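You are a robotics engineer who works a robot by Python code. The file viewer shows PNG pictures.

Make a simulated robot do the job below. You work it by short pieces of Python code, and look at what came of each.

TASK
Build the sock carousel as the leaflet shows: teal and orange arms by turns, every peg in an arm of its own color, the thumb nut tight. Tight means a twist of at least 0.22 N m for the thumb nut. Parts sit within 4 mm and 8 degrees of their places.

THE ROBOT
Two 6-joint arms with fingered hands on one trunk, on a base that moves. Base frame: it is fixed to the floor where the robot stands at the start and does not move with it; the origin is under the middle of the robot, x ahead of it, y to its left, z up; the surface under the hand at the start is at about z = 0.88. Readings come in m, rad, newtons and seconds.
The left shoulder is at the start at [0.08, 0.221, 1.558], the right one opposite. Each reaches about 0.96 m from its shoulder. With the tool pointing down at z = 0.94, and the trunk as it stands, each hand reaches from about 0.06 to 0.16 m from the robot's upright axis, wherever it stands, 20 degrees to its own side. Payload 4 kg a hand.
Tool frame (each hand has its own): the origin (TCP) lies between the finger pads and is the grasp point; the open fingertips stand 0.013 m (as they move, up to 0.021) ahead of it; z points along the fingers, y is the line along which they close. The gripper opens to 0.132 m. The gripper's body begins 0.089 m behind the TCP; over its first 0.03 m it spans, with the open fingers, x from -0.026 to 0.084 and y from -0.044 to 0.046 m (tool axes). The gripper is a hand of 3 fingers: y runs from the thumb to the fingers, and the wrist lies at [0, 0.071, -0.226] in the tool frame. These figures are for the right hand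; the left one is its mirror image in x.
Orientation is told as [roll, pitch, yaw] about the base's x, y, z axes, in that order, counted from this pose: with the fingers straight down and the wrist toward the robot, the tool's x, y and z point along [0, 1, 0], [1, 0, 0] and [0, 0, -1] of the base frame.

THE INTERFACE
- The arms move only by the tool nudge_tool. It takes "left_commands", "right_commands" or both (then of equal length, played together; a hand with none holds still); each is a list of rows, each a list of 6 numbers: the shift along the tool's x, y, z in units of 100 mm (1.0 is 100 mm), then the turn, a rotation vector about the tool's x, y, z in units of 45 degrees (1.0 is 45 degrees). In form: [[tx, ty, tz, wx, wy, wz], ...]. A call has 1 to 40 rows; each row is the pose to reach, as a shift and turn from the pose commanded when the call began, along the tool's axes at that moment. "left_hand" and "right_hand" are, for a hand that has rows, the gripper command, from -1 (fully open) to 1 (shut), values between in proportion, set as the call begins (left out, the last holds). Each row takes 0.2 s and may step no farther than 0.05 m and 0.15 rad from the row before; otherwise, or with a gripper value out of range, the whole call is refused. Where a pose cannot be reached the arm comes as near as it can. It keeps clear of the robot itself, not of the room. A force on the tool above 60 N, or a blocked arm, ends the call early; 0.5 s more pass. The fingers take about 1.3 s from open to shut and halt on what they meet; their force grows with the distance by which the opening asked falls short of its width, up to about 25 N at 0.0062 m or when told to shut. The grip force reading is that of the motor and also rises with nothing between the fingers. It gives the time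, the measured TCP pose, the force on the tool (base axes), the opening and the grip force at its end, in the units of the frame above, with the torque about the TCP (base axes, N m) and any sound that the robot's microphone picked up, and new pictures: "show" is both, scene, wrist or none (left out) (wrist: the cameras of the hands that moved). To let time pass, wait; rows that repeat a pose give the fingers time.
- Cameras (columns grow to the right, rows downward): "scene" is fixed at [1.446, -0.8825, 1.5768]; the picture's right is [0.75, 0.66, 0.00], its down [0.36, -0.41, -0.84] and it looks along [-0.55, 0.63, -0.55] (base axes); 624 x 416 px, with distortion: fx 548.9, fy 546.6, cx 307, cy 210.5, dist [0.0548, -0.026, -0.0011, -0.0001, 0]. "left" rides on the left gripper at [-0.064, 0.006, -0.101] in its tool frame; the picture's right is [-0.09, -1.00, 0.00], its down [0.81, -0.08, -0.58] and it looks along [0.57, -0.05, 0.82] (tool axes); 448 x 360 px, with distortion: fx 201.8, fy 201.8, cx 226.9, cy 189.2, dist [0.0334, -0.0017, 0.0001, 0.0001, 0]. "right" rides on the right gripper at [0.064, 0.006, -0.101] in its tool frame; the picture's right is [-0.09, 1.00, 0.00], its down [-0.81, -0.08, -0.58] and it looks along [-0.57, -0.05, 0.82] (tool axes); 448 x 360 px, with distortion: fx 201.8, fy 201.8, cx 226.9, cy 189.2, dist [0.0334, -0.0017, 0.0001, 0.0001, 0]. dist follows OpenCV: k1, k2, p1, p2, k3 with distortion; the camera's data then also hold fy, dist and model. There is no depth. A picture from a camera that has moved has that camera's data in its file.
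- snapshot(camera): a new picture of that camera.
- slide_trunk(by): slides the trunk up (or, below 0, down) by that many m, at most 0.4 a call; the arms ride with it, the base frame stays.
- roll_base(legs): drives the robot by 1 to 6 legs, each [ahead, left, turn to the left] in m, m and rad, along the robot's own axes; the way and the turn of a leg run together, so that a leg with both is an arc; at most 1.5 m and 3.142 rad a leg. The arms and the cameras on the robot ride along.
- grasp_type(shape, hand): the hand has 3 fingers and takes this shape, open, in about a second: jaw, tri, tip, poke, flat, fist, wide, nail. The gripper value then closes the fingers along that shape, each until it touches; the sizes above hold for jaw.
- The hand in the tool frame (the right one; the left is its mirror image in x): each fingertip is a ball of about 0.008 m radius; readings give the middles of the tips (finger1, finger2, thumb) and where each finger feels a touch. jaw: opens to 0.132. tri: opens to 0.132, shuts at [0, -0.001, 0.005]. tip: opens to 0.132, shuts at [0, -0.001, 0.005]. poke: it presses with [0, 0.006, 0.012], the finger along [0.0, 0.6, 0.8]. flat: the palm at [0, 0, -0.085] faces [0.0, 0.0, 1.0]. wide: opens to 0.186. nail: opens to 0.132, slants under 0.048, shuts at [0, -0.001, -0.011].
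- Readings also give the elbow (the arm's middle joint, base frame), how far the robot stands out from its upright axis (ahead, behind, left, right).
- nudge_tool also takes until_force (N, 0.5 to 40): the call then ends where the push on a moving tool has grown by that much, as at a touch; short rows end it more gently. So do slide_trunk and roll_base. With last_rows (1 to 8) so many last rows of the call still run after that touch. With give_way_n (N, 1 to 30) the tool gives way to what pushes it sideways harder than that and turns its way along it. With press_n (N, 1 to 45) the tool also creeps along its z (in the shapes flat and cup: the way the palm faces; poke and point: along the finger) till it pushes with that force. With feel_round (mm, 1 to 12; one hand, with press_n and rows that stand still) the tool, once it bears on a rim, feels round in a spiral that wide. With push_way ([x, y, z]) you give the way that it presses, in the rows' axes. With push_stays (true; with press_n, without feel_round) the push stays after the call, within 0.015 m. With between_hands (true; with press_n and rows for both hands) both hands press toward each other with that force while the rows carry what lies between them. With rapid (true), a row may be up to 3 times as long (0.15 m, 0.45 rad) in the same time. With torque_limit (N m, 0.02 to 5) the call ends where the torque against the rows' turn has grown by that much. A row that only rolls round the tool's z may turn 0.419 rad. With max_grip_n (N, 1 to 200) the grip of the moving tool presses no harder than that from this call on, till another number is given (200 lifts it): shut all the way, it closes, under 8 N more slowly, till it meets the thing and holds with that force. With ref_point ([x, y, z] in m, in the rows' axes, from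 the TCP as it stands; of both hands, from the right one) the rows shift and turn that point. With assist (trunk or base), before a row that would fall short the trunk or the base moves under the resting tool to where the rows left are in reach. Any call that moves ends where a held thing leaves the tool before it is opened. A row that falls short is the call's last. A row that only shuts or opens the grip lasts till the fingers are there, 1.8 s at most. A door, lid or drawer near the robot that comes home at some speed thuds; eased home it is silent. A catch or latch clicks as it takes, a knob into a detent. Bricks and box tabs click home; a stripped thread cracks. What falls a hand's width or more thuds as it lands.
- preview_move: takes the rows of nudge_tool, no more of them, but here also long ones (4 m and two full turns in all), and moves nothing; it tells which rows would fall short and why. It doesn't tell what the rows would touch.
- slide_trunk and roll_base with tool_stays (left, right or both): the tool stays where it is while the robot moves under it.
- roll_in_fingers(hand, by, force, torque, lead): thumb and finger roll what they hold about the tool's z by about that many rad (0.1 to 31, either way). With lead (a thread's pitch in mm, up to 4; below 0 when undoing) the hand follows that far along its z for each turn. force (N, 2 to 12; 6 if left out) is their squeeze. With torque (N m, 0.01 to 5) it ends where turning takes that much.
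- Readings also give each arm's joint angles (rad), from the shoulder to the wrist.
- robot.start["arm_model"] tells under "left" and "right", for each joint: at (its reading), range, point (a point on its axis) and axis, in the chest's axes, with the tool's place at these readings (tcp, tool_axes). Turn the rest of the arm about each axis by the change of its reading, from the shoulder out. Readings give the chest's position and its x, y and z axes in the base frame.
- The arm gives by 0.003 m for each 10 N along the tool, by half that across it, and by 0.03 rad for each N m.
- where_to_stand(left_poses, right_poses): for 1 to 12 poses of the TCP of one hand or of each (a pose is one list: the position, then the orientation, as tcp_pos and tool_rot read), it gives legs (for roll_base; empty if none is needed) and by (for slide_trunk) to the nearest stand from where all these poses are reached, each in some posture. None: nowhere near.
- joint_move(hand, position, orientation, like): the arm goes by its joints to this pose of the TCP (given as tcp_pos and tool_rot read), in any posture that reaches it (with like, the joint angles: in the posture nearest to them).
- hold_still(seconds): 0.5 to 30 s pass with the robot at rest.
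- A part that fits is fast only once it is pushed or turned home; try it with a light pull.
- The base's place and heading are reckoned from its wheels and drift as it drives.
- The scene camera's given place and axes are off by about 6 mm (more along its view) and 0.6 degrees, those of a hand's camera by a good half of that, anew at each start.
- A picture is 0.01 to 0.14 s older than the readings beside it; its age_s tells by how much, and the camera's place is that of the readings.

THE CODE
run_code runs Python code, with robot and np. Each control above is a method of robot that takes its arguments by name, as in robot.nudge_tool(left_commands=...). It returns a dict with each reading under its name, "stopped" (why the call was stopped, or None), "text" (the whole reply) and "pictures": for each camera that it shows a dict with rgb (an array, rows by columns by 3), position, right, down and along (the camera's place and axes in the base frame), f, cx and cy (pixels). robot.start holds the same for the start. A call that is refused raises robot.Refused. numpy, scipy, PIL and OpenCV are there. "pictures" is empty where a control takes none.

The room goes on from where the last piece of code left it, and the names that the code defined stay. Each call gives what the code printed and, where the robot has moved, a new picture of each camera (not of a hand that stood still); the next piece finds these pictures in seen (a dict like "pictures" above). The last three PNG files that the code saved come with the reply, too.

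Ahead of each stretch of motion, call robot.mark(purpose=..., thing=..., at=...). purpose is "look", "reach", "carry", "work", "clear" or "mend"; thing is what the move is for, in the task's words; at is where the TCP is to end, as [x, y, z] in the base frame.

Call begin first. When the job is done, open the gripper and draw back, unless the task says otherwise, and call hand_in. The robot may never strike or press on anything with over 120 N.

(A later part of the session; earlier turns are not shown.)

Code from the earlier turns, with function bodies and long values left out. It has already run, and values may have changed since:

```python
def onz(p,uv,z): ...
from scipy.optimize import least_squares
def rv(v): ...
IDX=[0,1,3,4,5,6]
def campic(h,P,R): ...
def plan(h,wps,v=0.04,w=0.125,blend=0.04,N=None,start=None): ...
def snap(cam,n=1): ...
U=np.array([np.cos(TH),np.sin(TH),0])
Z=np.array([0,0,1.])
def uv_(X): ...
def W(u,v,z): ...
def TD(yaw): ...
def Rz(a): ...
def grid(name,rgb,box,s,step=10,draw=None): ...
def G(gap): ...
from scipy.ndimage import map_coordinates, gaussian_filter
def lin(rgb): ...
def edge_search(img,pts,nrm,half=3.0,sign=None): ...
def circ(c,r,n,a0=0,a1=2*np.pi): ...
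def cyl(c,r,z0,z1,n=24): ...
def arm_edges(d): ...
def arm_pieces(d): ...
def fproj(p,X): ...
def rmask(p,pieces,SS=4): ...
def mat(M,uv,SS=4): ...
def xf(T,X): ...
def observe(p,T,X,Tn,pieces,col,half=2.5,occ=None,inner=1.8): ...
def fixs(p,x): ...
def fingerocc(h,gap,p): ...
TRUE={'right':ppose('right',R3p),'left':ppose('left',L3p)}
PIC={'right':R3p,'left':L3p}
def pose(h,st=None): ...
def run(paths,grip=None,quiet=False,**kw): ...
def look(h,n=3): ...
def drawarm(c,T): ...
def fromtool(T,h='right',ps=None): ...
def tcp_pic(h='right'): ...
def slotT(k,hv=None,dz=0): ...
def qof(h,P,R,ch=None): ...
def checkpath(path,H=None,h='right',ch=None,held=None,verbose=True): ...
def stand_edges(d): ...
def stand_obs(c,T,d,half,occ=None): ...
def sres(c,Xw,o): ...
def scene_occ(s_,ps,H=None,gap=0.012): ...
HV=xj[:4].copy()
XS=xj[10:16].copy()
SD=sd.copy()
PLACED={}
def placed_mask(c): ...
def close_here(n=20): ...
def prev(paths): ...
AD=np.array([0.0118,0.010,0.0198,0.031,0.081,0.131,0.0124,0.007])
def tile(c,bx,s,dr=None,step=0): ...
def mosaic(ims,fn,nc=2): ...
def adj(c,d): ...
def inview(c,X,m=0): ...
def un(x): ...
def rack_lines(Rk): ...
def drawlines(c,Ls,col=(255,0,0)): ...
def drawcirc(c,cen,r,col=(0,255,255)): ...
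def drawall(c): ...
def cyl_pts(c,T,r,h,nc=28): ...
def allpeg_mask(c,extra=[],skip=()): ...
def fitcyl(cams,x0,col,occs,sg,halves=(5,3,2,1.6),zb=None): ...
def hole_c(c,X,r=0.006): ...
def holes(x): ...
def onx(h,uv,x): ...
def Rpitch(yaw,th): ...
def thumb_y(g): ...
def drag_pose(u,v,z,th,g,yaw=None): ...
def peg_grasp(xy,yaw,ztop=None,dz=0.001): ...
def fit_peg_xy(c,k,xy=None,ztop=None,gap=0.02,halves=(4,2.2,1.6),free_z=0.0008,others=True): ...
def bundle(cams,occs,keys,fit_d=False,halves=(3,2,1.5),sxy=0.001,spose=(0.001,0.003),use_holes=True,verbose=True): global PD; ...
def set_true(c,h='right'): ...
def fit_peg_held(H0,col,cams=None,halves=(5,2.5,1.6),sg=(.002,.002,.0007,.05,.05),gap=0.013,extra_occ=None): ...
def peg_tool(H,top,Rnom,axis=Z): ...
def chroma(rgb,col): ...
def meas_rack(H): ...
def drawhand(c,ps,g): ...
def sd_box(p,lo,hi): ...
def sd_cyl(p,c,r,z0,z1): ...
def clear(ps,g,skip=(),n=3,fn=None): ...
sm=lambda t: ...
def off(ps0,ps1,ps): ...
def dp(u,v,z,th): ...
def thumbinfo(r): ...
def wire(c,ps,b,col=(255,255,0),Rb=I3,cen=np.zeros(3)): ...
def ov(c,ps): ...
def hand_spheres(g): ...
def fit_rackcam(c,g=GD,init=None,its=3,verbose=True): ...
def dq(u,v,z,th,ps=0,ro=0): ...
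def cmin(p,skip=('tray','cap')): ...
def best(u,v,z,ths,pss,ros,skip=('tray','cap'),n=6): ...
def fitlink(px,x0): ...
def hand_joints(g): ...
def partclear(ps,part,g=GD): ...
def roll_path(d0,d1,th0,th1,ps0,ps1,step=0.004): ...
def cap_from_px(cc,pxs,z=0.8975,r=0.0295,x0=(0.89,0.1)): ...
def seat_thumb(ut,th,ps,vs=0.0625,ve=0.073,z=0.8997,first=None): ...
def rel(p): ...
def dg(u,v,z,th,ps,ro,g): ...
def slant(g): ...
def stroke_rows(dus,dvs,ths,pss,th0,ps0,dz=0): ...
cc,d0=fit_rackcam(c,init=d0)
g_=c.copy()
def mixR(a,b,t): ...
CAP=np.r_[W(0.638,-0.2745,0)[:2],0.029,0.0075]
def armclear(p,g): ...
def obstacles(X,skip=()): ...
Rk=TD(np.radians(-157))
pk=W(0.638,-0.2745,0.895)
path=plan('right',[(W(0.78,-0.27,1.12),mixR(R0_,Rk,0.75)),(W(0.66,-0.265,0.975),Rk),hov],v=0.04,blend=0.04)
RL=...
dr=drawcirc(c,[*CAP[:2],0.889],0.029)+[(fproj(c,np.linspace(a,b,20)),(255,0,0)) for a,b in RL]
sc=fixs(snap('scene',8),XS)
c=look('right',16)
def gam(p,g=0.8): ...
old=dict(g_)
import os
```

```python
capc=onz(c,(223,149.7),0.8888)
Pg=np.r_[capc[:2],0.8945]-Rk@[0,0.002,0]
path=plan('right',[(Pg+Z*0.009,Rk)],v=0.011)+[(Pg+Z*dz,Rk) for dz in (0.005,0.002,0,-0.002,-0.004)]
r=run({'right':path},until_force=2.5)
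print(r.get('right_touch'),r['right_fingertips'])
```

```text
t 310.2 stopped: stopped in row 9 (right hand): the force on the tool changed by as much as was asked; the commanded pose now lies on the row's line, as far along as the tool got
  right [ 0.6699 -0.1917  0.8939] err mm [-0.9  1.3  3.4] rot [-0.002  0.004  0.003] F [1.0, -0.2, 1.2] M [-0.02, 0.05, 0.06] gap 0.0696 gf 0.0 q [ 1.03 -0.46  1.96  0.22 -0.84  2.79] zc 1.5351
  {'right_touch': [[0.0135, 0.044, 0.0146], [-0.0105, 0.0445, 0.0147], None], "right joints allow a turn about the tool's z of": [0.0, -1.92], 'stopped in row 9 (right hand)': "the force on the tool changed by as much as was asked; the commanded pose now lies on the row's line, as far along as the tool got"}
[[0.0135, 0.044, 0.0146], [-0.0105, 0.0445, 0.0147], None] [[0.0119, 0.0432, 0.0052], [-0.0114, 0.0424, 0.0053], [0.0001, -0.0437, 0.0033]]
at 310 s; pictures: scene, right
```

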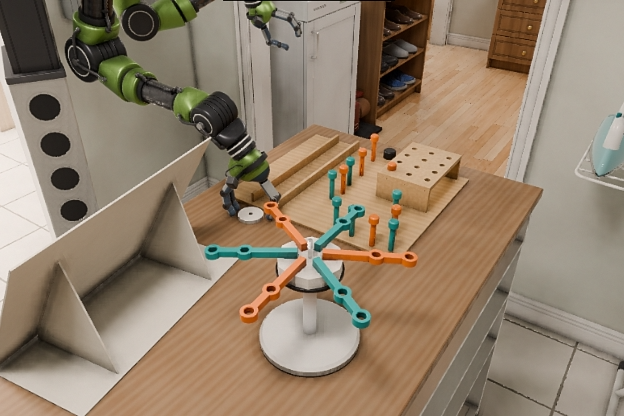

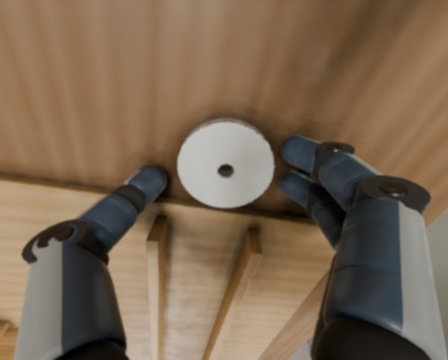

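```python
P0,R0_=pose('right');Rt=R0_@rv([-0.013,0,0])
r=run({'right':[(P0,Rt)]*3},grip={'right':1},max_grip_n=4,press_n=4)
print(r.get('right_touch'),r['right_fingertips'])
if 0.048<r['right_finger_gap']<0.058:
    P0,R0_=pose('right');goal=W(0.677,-0.195,0.933)-Rk@[0,0.002,0]
    path=plan('right',[(P0+Z*0.028+W(0,-0.001,0),Rk),(W(0.655,-0.245,0.942),Rk),(goal+Z*0.004,Rk),(goal,Rk)],v=0.02,blend=0.008)
    print(len(path),min(clear(p,0.053,skip=('cap',),n=1) for p in path))
    r=run({'right':path});print(r.get('right_touch'),r['right_fingertips'])
    c=look('right',3);grid('/tmp/r.png',c['rgb'],(130,100,330,300),5,10)
```

```text
t 311.4 stopped: None
  right [ 0.67   -0.1906  0.8946] err mm [0.1 1.1 0.7] rot [ 0.    -0.008  0.   ] F [0.1, 0.2, 2.3] M [0.03, -0.05, 0.0] gap 0.0507 gf 4.1 q [ 1.02 -0.46  1.96  0.21 -0.84  2.81] zc 1.5351
  {'left_mean force': [-0.08, 0.11, 0.08], 'right_mean force': [0.6, 0.12, 2.04], 'right_touch': [[0.0109, 0.0265, 0.0071], [-0.0089, 0.0264, 0.0071], [0.0, -0.0346, 0.0103]], "right joints allow a turn about the tool's z of": [0.0, -1.92]}
[[0.0109, 0.0265, 0.0071], [-0.0089, 0.0264, 0.0071], [0.0, -0.0346, 0.0103]] [[0.0128, 0.0336, 0.0058], [-0.0122, 0.0325, 0.0065], [-0.0002, -0.0358, 0.0038]]
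8 [(6.3, 'rails', 'thumbnail')]
t 312.6 stopped: None
  right [ 0.677  -0.1792  0.9309] err mm [-21.  -71.4  -2.1] rot [-0.002  0.004  0.002] F [-0.3, 0.0, 0.2] M [-0.01, 0.0, 0.01] gap 0.0506 gf 4.1 q [ 0.98 -0.45  2.06  0.16 -0.94  2.89] zc 1.5351
  {'right_touch': [[0.011, 0.027, 0.0059], [-0.0088, 0.0252, 0.0062], [0.0005, -0.0286, 0.006]], 'right hand out of reach, approached as far as the arm can': "row 4 (row 4: the arm would meet the robot's body; short by 0.02 m and 0.0 rad)", "right joints allow a turn about the tool's z of": [0.0, -1.745]}
[[0.011, 0.027, 0.0059], [-0.0088, 0.0252, 0.0062], [0.0005, -0.0286, 0.006]] [[0.0117, 0.0347, 0.0049], [-0.0122, 0.032, 0.0046], [0.0, -0.0344, 0.004]]
at 313 s; pictures: scene, right, r.png
```

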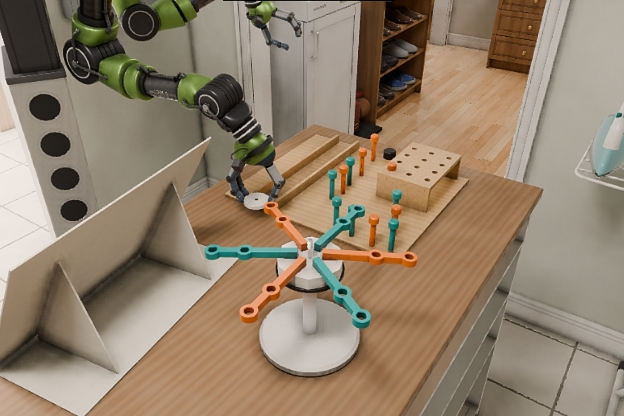

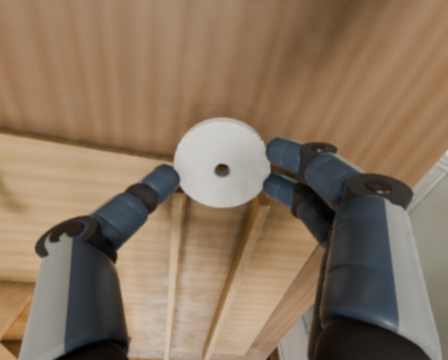

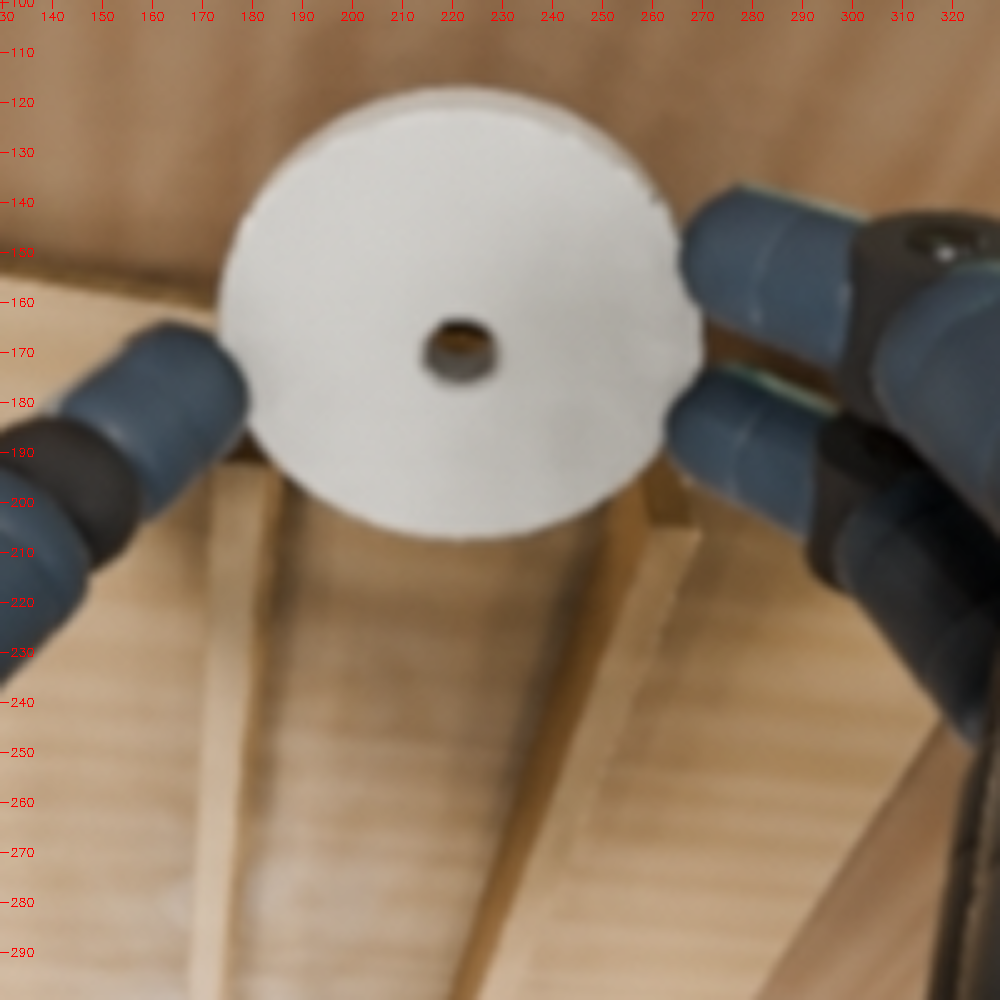

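```python
P0,R0_=pose('right');capH=onz(tcp_pic(),(221.8,169.8),0.0062);print('cap in tool',capH)
done=False
for yw,vv in ((-135,-0.215),(-125,-0.215),(-125,-0.222),(-118,-0.222)):
    Rr_=TD(np.radians(yw));goal=W(0.677,vv,0.9315)-Rr_@[capH[0],capH[1],0]
    path=plan('right',[(W(0.672,-0.258,0.937),mixR(R0_,Rr_,0.5)),(goal+Z*0.005,Rr_),(goal,Rr_)],v=0.02,blend=0.008)
    cl=min(clear(p,0.053,skip=('cap',),n=1) for p in path);ok=prev({'right':path});print(yw,vv,len(path),cl,ok,qof('right',goal,Rr_)[0][IDX].round(2))
    if ok and cl[0][0]>2:done=True;break
if done:
    r=run({'right':path});print(r.get('right_touch'),r['right_fingertips'])
    c=look('right',3);grid('/tmp/r.png',c['rgb'],(130,100,330,300),5,10)
```

```text
cap in tool [0.0017 0.0001 0.0062]
-135 -0.215 6 [(6.0, 'rails', 'thumbnail')] True [ 0.89 -0.33  1.98  0.37 -1.05  2.56]
t 314.2 stopped: None
  right [ 0.6973 -0.1272  0.9296] err mm [-0.1 -0.  -1.9] rot [ 0.002 -0.001 -0.001] F [-0.4, -0.5, 0.0] M [-0.04, 0.0, 0.01] gap 0.0504 gf 4.0 q [ 0.9  -0.34  1.98  0.37 -1.04  2.55] zc 1.5351
  {'right_touch': [[0.0115, 0.0265, 0.0069], [-0.0084, 0.0256, 0.0059], [0.0013, -0.0281, 0.0061]], "right joints allow a turn about the tool's z of": [0.175, -1.571]}
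[[0.0115, 0.0265, 0.0069], [-0.0084, 0.0256, 0.0059], [0.0013, -0.0281, 0.0061]] [[0.0117, 0.0347, 0.0049], [-0.0122, 0.032, 0.0046], [0.0, -0.0344, 0.004]]
at 314 s; pictures: scene, right, r.png
```

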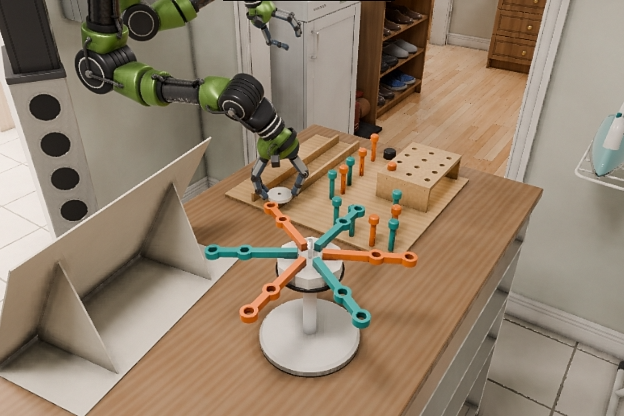

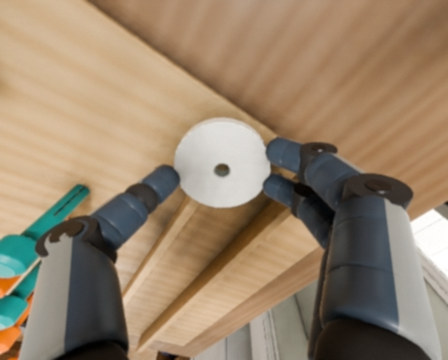

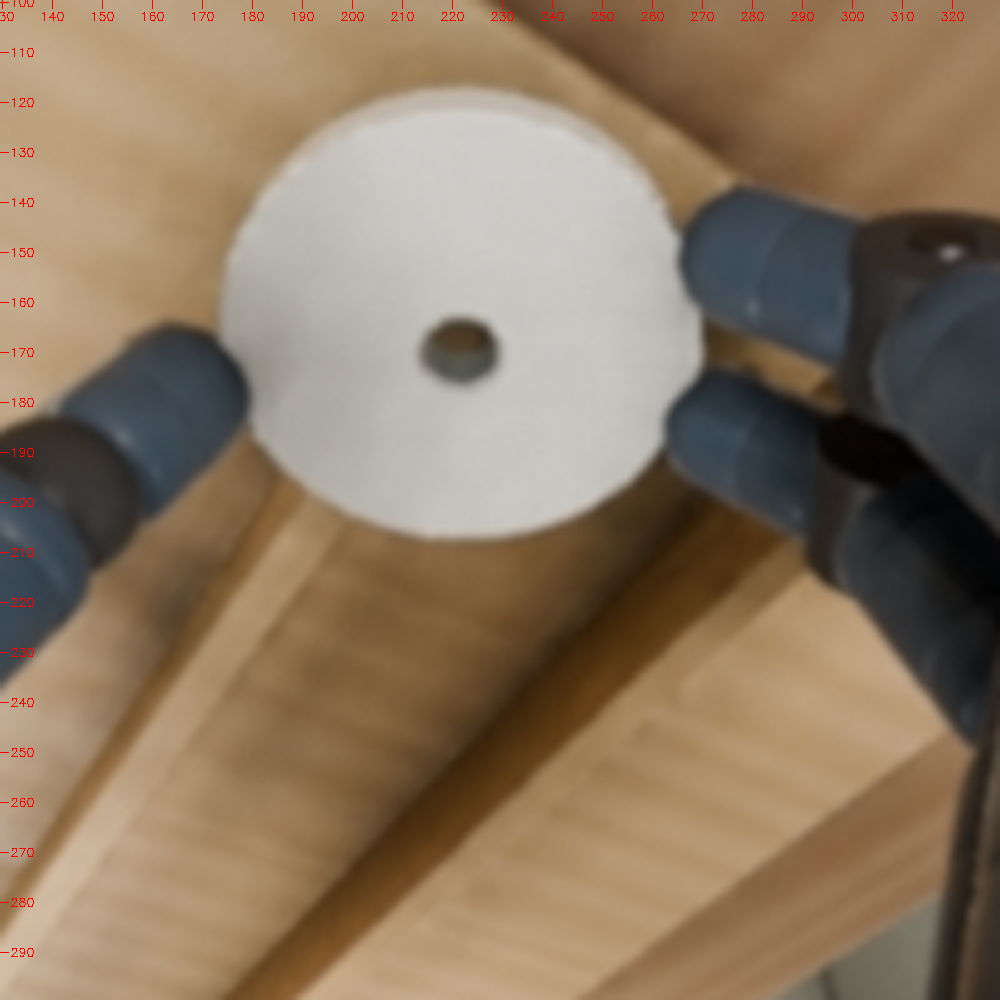

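```python
c=look('right',6)
gl=lin(c['rgb']).mean(-1)
P0,R0_=pose('right');capH=onz(tcp_pic(),(221.6,169.8),0.0062);cw=P0+R0_@capH;print('cap centre',uv_(cw))
for zz in (0.911,0.913):
  for vv in (-0.178,-0.17,-0.16,-0.14):
    us=np.arange(0.665,0.69,0.0002);px=fproj(c,np.array([W(u,vv,zz) for u in us]));I=map_coordinates(gl,[px[:,1],px[:,0]],order=1);d=np.gradient(I)
    print(zz,vv,'rise',us[d.argmax()].round(4),'fall',us[d.argmin()].round(4),'mid',((us[d.argmax()]+us[d.argmin()])/2).round(4))
```

```text
cap centre [ 0.677  -0.2149  0.9234]
0.911 -0.178 rise 0.666 fall 0.6856 mid 0.6758
0.911 -0.17 rise 0.6724 fall 0.6804 mid 0.6764
0.911 -0.16 rise 0.6724 fall 0.6806 mid 0.6765
0.911 -0.14 rise 0.673 fall 0.6808 mid 0.6769
0.913 -0.178 rise 0.666 fall 0.6848 mid 0.6754
0.913 -0.17 rise 0.673 fall 0.6808 mid 0.6769
0.913 -0.16 rise 0.6732 fall 0.6808 mid 0.677
0.913 -0.14 rise 0.6736 fall 0.6812 mid 0.6774
at 314 s; pictures: none, as the robot has not moved
```

```python
P0,R0_=pose('right')
r=run({'right':[(P0-Z*d,R0_) for d in (0.001,0.002,0.003,0.004,0.005)]},until_force=1.5)
print(r.get('right_touch'))
t=tcp_pic();c=look('right',3);grid('/tmp/r.png',c['rgb'],(130,100,330,300),5,10)
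```

```text
t 316.0 stopped: stopped in row 5 (right hand): the force on the tool changed by as much as was asked; the commanded pose now lies on the row's line, as far along as the tool got
  right [ 0.6963 -0.1286  0.9278] err mm [-1.  -1.4  3.2] rot [ 0.004 -0.002 -0.002] F [-0.1, 0.0, -0.5] M [0.02, 0.04, -0.02] gap 0.0505 gf 3.7 q [ 0.89 -0.34  1.97  0.37 -1.03  2.55] zc 1.5351
  {'right_touch': [[0.0116, 0.0268, 0.0059], [-0.0092, 0.0262, 0.005], [0.0003, -0.0282, 0.0061]], "right joints allow a turn about the tool's z of": [0.175, -1.571], 'stopped in row 5 (right hand)': "the force on the tool changed by as much as was asked; the commanded pose now lies on the row's line, as far along as the tool got"}
[[0.0116, 0.0268, 0.0059], [-0.0092, 0.0262, 0.005], [0.0003, -0.0282, 0.0061]]
at 316 s; pictures: scene, right, r.png
```

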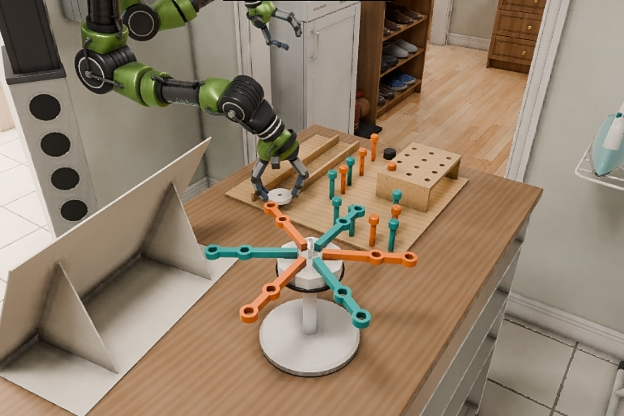

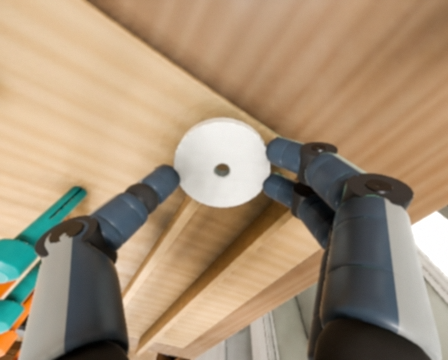

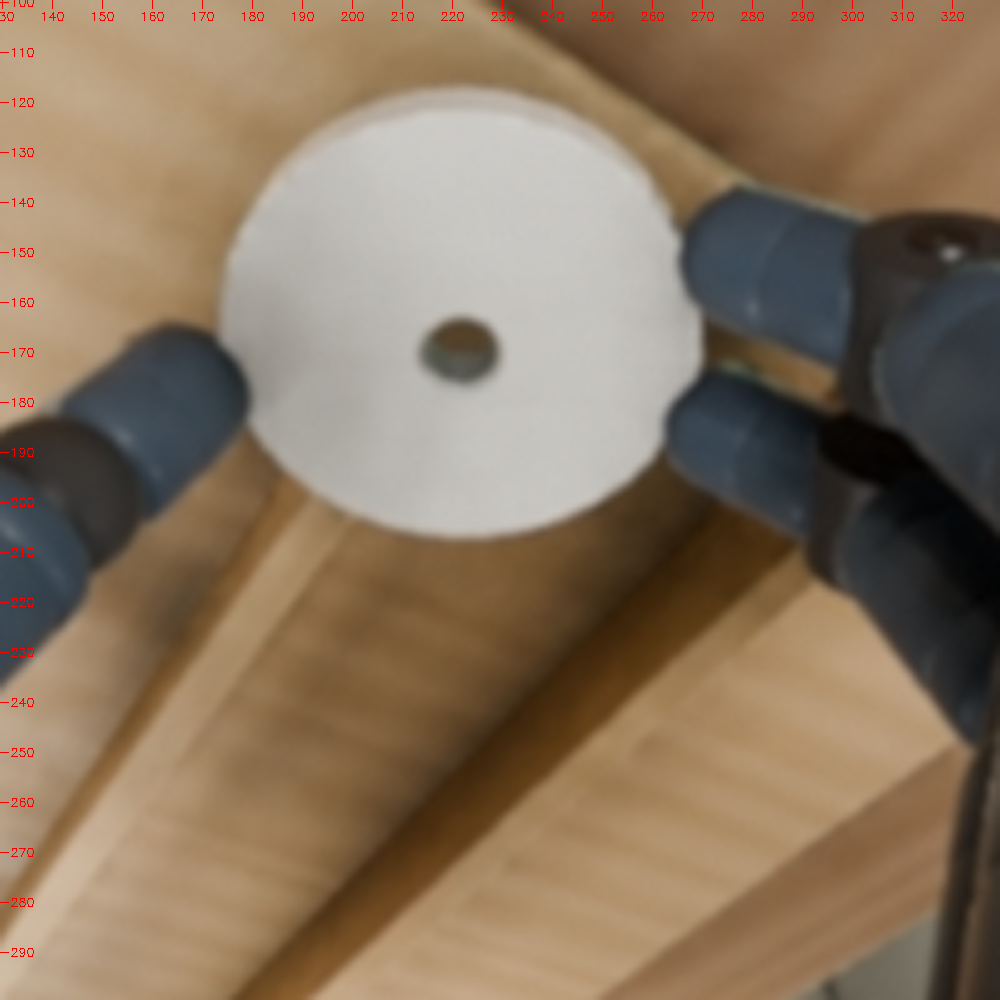

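```python
c=look('right',6);gl=lin(c['rgb']).mean(-1)
P0,R0_=pose('right');cw=P0+R0_@capH;ms=[]
for vv in (-0.168,-0.16,-0.15):
    us=np.arange(0.668,0.686,0.0002);px=fproj(c,np.array([W(u,vv,0.913) for u in us]));I=map_coordinates(gl,[px[:,1],px[:,0]],order=1);d=np.gradient(I);ms.append((us[d.argmax()]+us[d.argmin()])/2)
off=cw@U-np.mean(ms);print('cap',uv_(cw),'rail',np.round(ms,4),'off mm',off*1000)
if abs(off)<0.0018:
    r=run({'right':[(P0,R0_)]*2},grip={'right':G(0.062)})
    P1,R1=pose('right')
    r=run({'right':[(P1-Z*0.003,R1),(P1-Z*0.0055,R1)]})
    c=look('right',3);grid('/tmp/r.png',c['rgb'],(130,100,330,300),5,10)
```

```text
cap [ 0.6758 -0.2161  0.9216] rail [0.6759 0.676  0.6761] off mm -0.17261530629730792
t 317.1 stopped: None
  right [ 0.6963 -0.1286  0.9278] err mm [ 0.  -0.1  0. ] rot [ 0. -0. -0.] F [0.8, -0.9, 0.7] M [0.0, 0.01, -0.05] gap 0.0612 gf 0.1 q [ 0.89 -0.34  1.97  0.37 -1.03  2.55] zc 1.5351
  {'left_mean force': [0.21, -0.19, 0.08], 'right_mean force': [-0.4, -0.14, 0.01], "right joints allow a turn about the tool's z of": [0.175, -1.571]}
t 317.8 stopped: None
  right [ 0.6968 -0.1272  0.9209] err mm [ 0.5  1.4 -1.4] rot [-0.004  0.002 -0.001] F [-0.2, 0.4, -0.7] M [0.01, -0.01, -0.01] gap 0.0613 gf 0.1 q [ 0.9  -0.34  1.96  0.38 -1.01  2.54] zc 1.5351
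  {"right joints allow a turn about the tool's z of": [0.175, -1.571]}
at 318 s; pictures: scene, right, r.png
```

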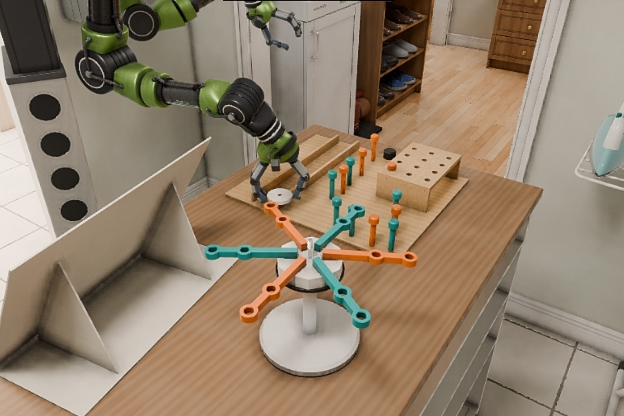

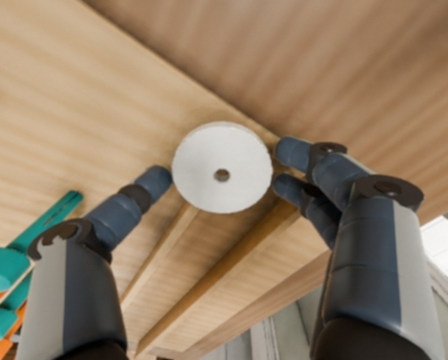

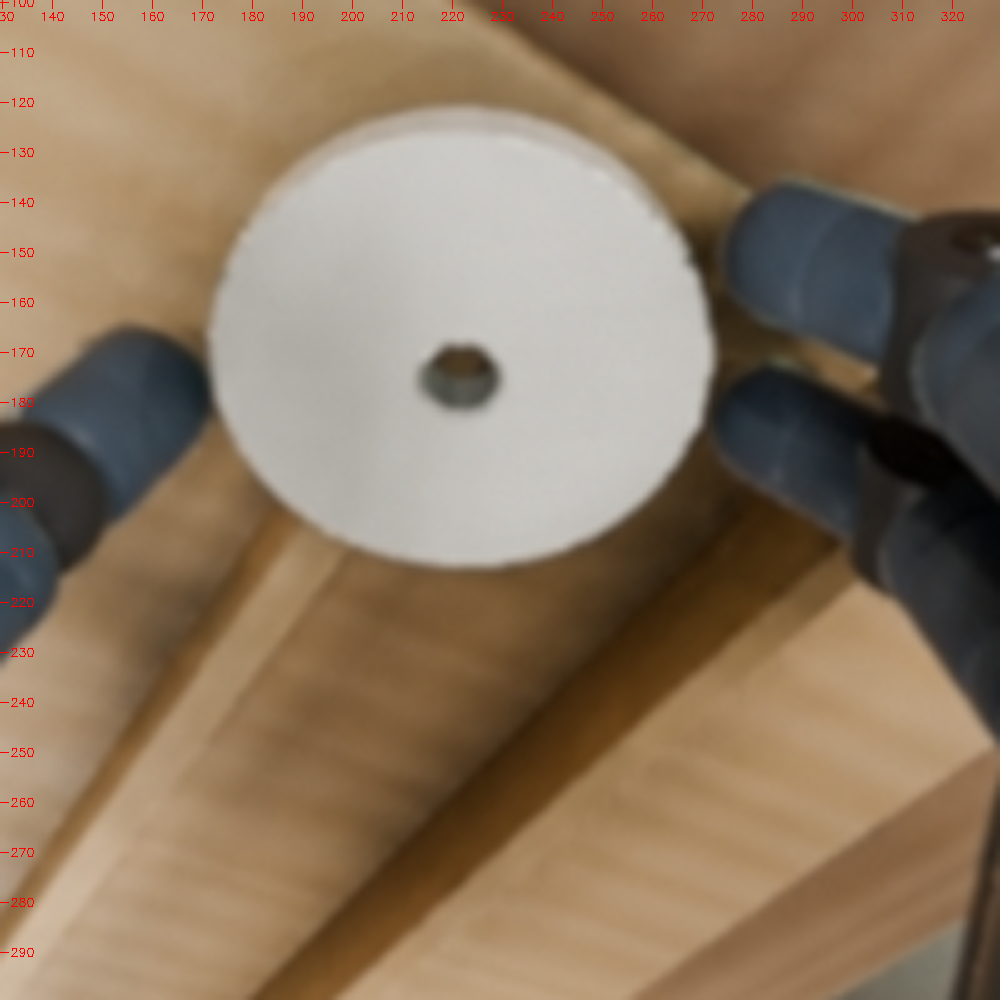

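```python
r=close_here(8)
ft=np.array(r['right_fingertips']);to=np.array(r['right_touch'],float);print(ft,to,(to-ft)*1000)
def cap_pts(c,T,r=0.029,h=0.008,ri=0.0045):
    X,Tn=cyl_pts(c,T,r,h,40);return X,Tn
c=look('right',6);t=tcp_pic()
capH=onz(t,(221.6,175),0.0004);print(capH)
grid('/tmp/r.png',c['rgb'],(150,110,300,230),7,10,drawcirc(t,capH,0.029)+drawcirc(t,capH+[0,0,0.008],0.029)+drawcirc(t,capH,0.0045)+drawcirc(t,capH+[0,0,0.008],0.0045))
```

```text
t 319.2 stopped: None
  right [ 0.6968 -0.1272  0.9208] err mm [-0.  0. -0.] rot [ 0.    -0.001 -0.   ] F [-0.5, -0.4, 0.0] M [0.03, 0.02, -0.02] gap 0.0508 gf 8.1 q [ 0.9  -0.34  1.96  0.38 -1.01  2.54] zc 1.5351
  {'left_mean force': [-0.11, -0.03, -0.17], 'right_mean force': [-0.01, -0.1, 0.15], 'right_touch': [[0.0112, 0.0281, 0.0053], [-0.0087, 0.0272, 0.0053], [0.0012, -0.0272, 0.0038]], "right joints allow a turn about the tool's z of": [0.175, -1.571]}
[[ 0.012   0.0345  0.0047]
 [-0.0117  0.033   0.0051]
 [-0.0001 -0.0348  0.004 ]] [[ 0.0112  0.0281  0.0053]
 [-0.0087  0.0272  0.0053]
 [ 0.0012 -0.0272  0.0038]] [[-0.8 -6.4  0.6]
 [ 3.  -5.8  0.2]
 [ 1.3  7.6 -0.2]]
[0.0016 0.     0.0004]
at 319 s; pictures: scene, right, r.png
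```

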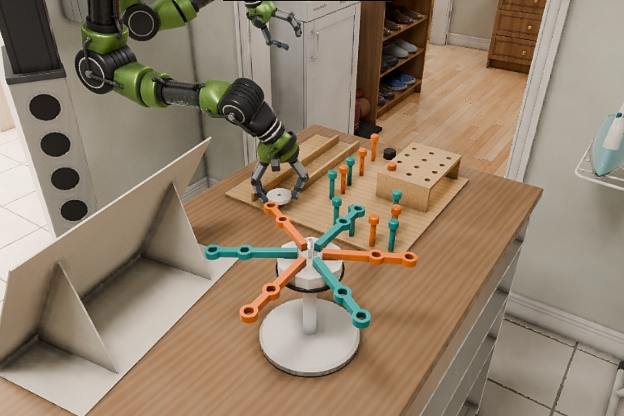

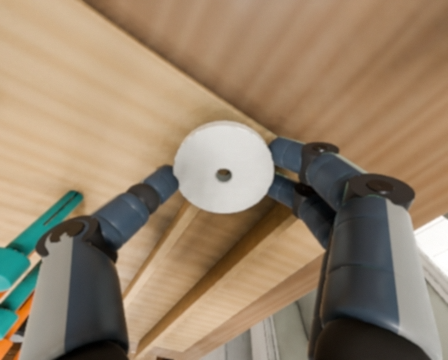

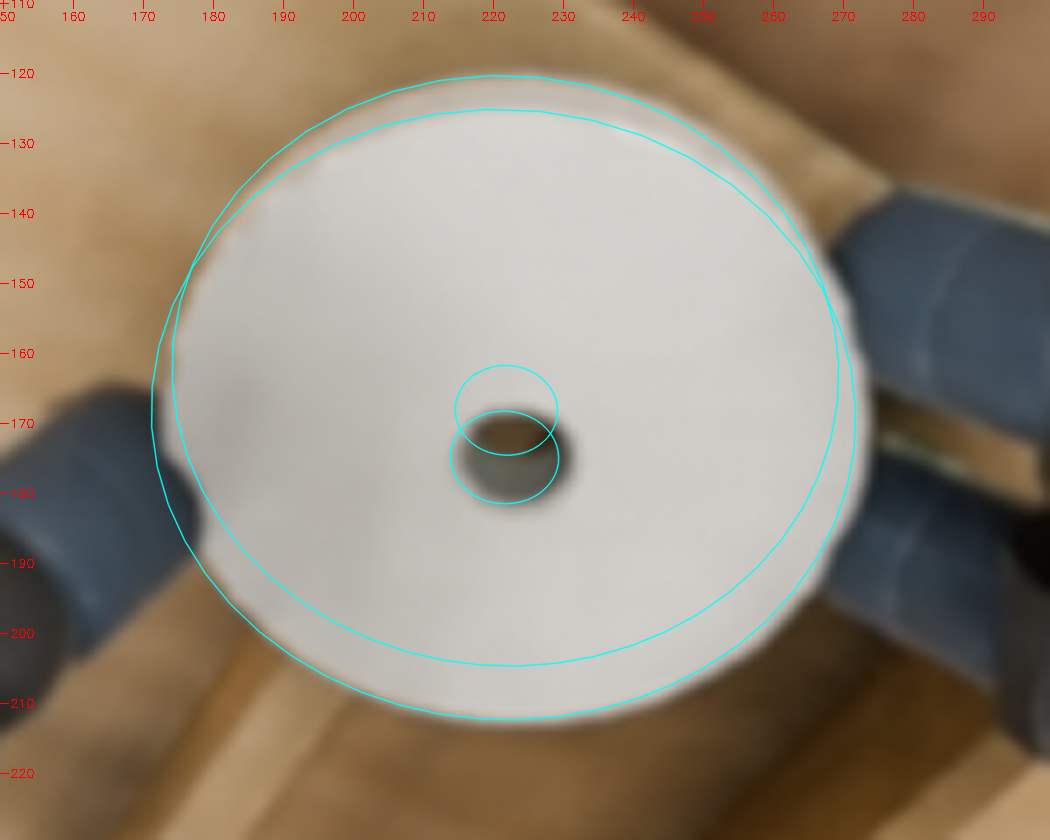

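```python
capH=onz(t,(223.3,175.2),0.0002);print(capH)
P0,R0_=pose('right');Rh=TD(np.radians(-135))
goal=(np.r_[HV[:2],1.111]-Rh@capH,Rh)
wps=[(P0+W(0.006,-0.004,0.035),Rh),(W(0.75,-0.26,1.07),Rh),(W(0.85,-0.37,1.135),Rh),(goal[0]+W(-0.015,0.02,0.02),Rh),goal]
path=plan('right',wps,v=0.035,blend=0.025);ok=checkpath(path)
print(min(clear(p,0.051,skip=('cap','rails'),n=1) for p in path),[round(armclear(p,0.051),3) for p in path])
if ok and prev({'right':path}):
    robot.mark(purpose='carry',thing='cap',at=[float(x) for x in goal[0]-Z*0.026])
    r=run({'right':path});print(r.get('right_touch'),r['right_fingertips'])
    c=look('right',6);sc=fixs(snap('scene',6),XS);t=tcp_pic()
    grid('/tmp/r.png',c['rgb'],(100,40,360,290),4,20,drawcirc(t,capH,0.0292)+drawcirc(t,capH,0.0046))
    grid('/tmp/s.png',sc['rgb'],(250,180,370,300),8,10)
```

```text
[0.0015 0.001  0.0002]
rows 17 margin 0.30 D 0.622 leaf(hand) 0.084 leaf(arm) 0.123 elbowz 1.16 dq 0.13 q end [ 1.49  0.64  1.27  0.61 -1.55  2.15]
[(30.4, 'tray', 'thumbnail')] [np.float64(0.168), np.float64(0.158), np.float64(0.145), np.float64(0.136), np.float64(0.133), np.float64(0.134), np.float64(0.12), np.float64(0.092), np.float64(0.068), np.float64(0.052), np.float64(0.046), np.float64(0.042), np.float64(0.039), np.float64(0.038), np.float64(0.034), np.float64(0.024), np.float64(0.017)]
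t 323.8 stopped: None
  right [ 1.0085 -0.3823  1.1104] err mm [-2.6  0.1 -0.8] rot [ 0.001 -0.003 -0.002] F [-0.3, 0.0, 0.2] M [0.0, 0.06, -0.03] gap 0.0501 gf 7.9 q [ 1.5   0.63  1.3   0.61 -1.56  2.15] zc 1.5347
  {'right_touch': [[0.011, 0.028, 0.0056], [-0.0086, 0.0275, 0.0045], [0.001, -0.0266, 0.0038]], "right joints allow a turn about the tool's z of": [0.873, -0.873]}
[[0.011, 0.028, 0.0056], [-0.0086, 0.0275, 0.0045], [0.001, -0.0266, 0.0038]] [[0.012, 0.0345, 0.0047], [-0.012, 0.0322, 0.005], [-0.0001, -0.0348, 0.004]]
at 324 s; pictures: scene, right, r.png, s.png
```

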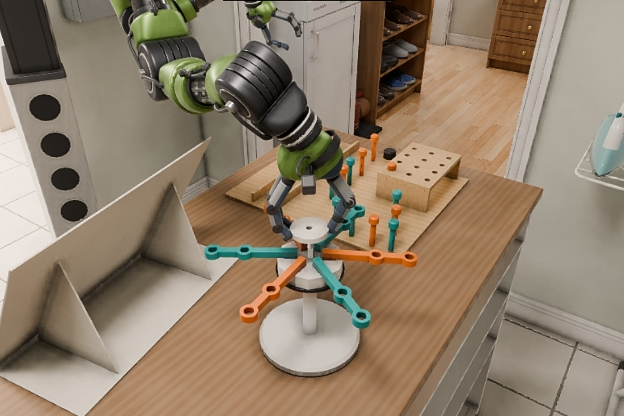

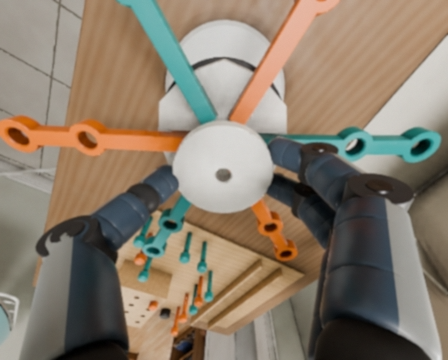

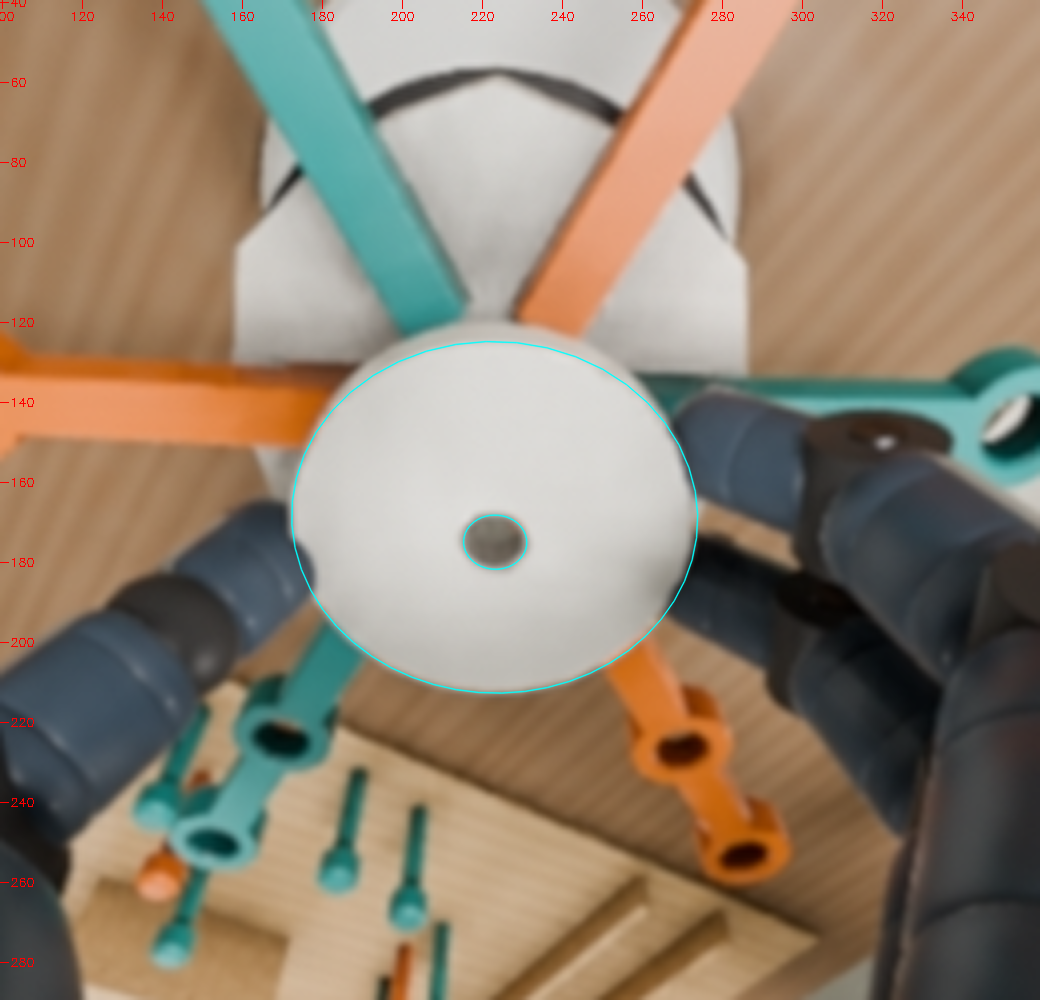

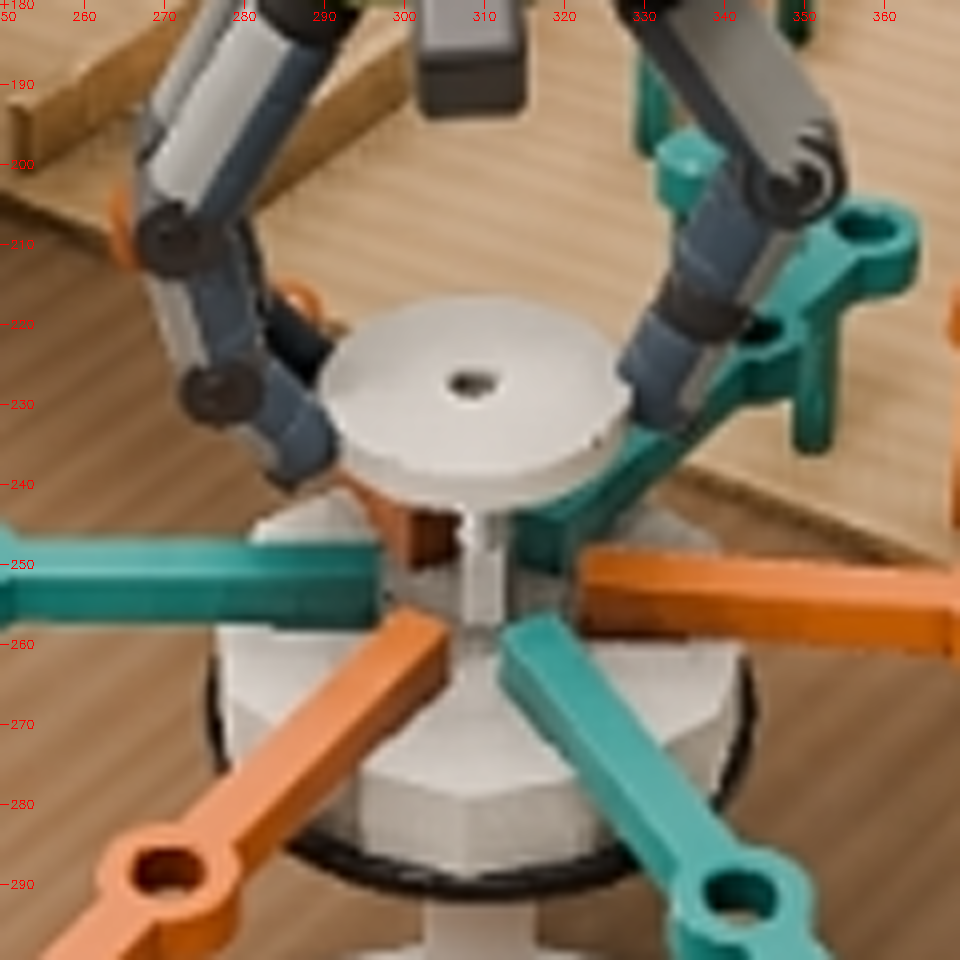

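```python
CR,CHT=0.0292,0.008
def disc_obs(c,T,r,h,half,occ,ri=0.0046):
    # silhouette + hole edge of the cap; returns model pts (cap frame), edge px, normals
    X,Tn=cyl_pts(c,T,r,h,48);Xw=xf(T,X);uv=fproj(c,Xw);tt=fproj(c,Xw+Tn@T[1].T*1e-4)-uv;tt/=np.linalg.norm(tt,axis=1)[:,None]+1e-12;n=np.c_[-tt[:,1],tt[:,0]]
    M=rmask(c,[xf(T,cyl([0,0],r,-h,0,60))]);a=mat(M,uv+0.7*n);b=mat(M,uv-0.7*n);n[a]*=-1;ok=(a!=b)
    if occ is not None:ok&=~mat(occ,uv)&~mat(occ,uv+2.5*n)
    B=lin(c['rgb'])[...,2:3];off,g=edge_search(B,uv[ok],n[ok],half,-1);gd=(g>0.06)&(np.abs(off)<half-0.2)
    A=(X[ok][gd],(uv[ok]+off[:,None]*n[ok])[gd],n[ok][gd])
    Xh,Th=circ([0,0,0],ri,16);Xw=xf(T,Xh);uv=fproj(c,Xw);n=uv-fproj(c,T[0]);tt=fproj(c,Xw+Th@T[1].T*1e-4)-uv;tt/=np.linalg.norm(tt,axis=1)[:,None];n2=np.c_[-tt[:,1],tt[:,0]];n=n2*np.sign((n2*n).sum(1))[:,None]
    off,g=edge_search(B,uv,n,min(half,2),1);gd=g>0.04
    return np.r_[A[0],Xh[gd]],np.r_[A[1],(uv+off[:,None]*n)[gd]],np.r_[A[2],n[gd]]
def meas_cap(H0):
    look('right',8);sp=fixs(snap('scene',8),XS);ps0=pose('right');tc=tcp_pic();Xs=stand_edges(SD)[0];fo=fingerocc('right',0.05,PIC['right']);X,Tn=arm_edges(AD);pcs=arm_pieces(AD)
    def un(x):
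        ps=(ps0[0]+x[:3],rv(x[3:6])@ps0[1]);c=campic('right',*ps);c['rgb']=tc['rgb']
        return ps,c,(H0[0]+x[6:9],rv([x[9],x[10],0])@H0[1]),(HV[:3]+[x[11],x[12],0],Rz(HV[3]+x[13]))
    def AT(x,k):
        hv=HV+[x[11],x[12],0,x[13]];T=slotT(k,hv,0.0015);d=x[14+4*k:18+4*k];return T[0]+T[1]@[d[0],0,d[1]],T[1]@rv([0,0.035+d[2],d[3]])
    x=np.zeros(38);sg=np.r_[[.0015]*3,[.002]*3,.002,.002,.001,.03,.03,.0005,.0005,.01,[.0004,.001,.02,.01]*6]
    for it in range(4):
        ps,c,Hn,Th=un(x);Tc=fromtool(Hn,ps=ps);hf=4 if it<2 else 1.8
        cm=rmask(tc,[xf(Hn,cyl([0,0],CR+0.001,-CHT,0,40))]);cs=rmask(sp,[xf(Tc,cyl([0,0],CR+0.001,-CHT,0,40))])
        ho=fo|cm;so=scene_occ(sp,ps)|cs
        O=[disc_obs(tc,Hn,CR,CHT,2,fo),disc_obs(sp,Tc,CR,CHT,2,None),stand_obs(c,Th,SD,hf,ho|placed_mask(c)),stand_obs(sp,Th,SD,2,so|placed_mask(sp))]
        OA=[(k,observe(c,AT(x,k),X,Tn,pcs,PLACED[k],hf,ho),observe(sp,AT(x,k),X,Tn,pcs,PLACED[k],2,so,1.3)) for k in range(6)]
        def f(x):
            ps,c,Hn,Th=un(x);dr=lambda cam,T,o:((fproj(cam,xf(T,o[0]))-o[1])*o[2]).sum(1)
            r=[dr(tc,Hn,O[0]),dr(sp,fromtool(Hn,ps=ps),O[1]),sres(c,xf(Th,Xs),O[2]),sres(sp,xf(Th,Xs),O[3])]
            for k,a,b in OA:Xa=xf(AT(x,k),X);r+=[sres(c,Xa,a),sres(sp,Xa,b)]
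            r=np.concatenate(r)/0.4;return np.r_[np.sign(r)*np.sqrt(2*(np.sqrt(1+r*r)-1)),x/sg]
        s=least_squares(f,x,x_scale=0.001,max_nfev=8);x=s.x
    ps,c,Hn,Th=un(x);TRUE['right']=ps;Tc=fromtool(Hn,ps=ps)
    print('n',[len(o[0]) for o in O],[(len(a[0]),len(b[0])) for k,a,b in OA],'res %.2f'%(np.median(np.abs(s.fun))*0.4),'dtool',(x[:6]*1000).round(1),'H',(Hn[0]*1000).round(1),x[9:11].round(3),'hub',(x[11:14]*1000).round(1))
    print('arms',(x[14:].reshape(6,4)*1000).round(1).tolist())
    bot=xf(Tc,np.array([0,0,-CHT]));print('cap bottom - hub mm',((bot-Th[0])*1000).round(2),'axis',Tc[1][:,2].round(3))
    stud=[(fproj(sp,np.array([Th[0],Th[0]+Z*0.06])),(255,0,0))]
    grid('/tmp/s.png',sp['rgb'],(270,205,350,295),11,10,drawcirc(sp,Tc[0],CR)+drawcirc(sp,Tc[0],0.0046)+stud)
    grid('/tmp/r.png',c['rgb'],(0,0,448,300),2.5,20,sum([drawarm(c,AT(x,k)) for k in range(6)],[]))
    return Hn,Th
Hc,Th=meas_cap((capH,np.diag([1.,-1,-1])))
```

```text
n [51, 70, 43, 44] [(66, 70), (46, 37), (51, 4), (36, 78), (12, 50), (25, 78)] res 0.19 dtool [ 0.5 -0.4  0.5 -1.2 -3.1  1. ] H [1.5 0.8 0.2] [-0.002 -0.003] hub [ 0.  -0.   2.4]
arms [[0.0, 1.4, 7.3, 4.0], [0.5, -0.0, 0.6, -4.8], [0.2, 0.4, -5.2, -7.6], [0.0, 0.5, -3.9, -0.7], [-0.4, 0.4, 3.1, 3.4], [0.2, 0.6, 1.6, -4.7]]
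cap bottom - hub mm [-1.81 -0.18 45.67] axis [-0.003  0.     1.   ]
at 324 s; pictures: s.png, r.png
```

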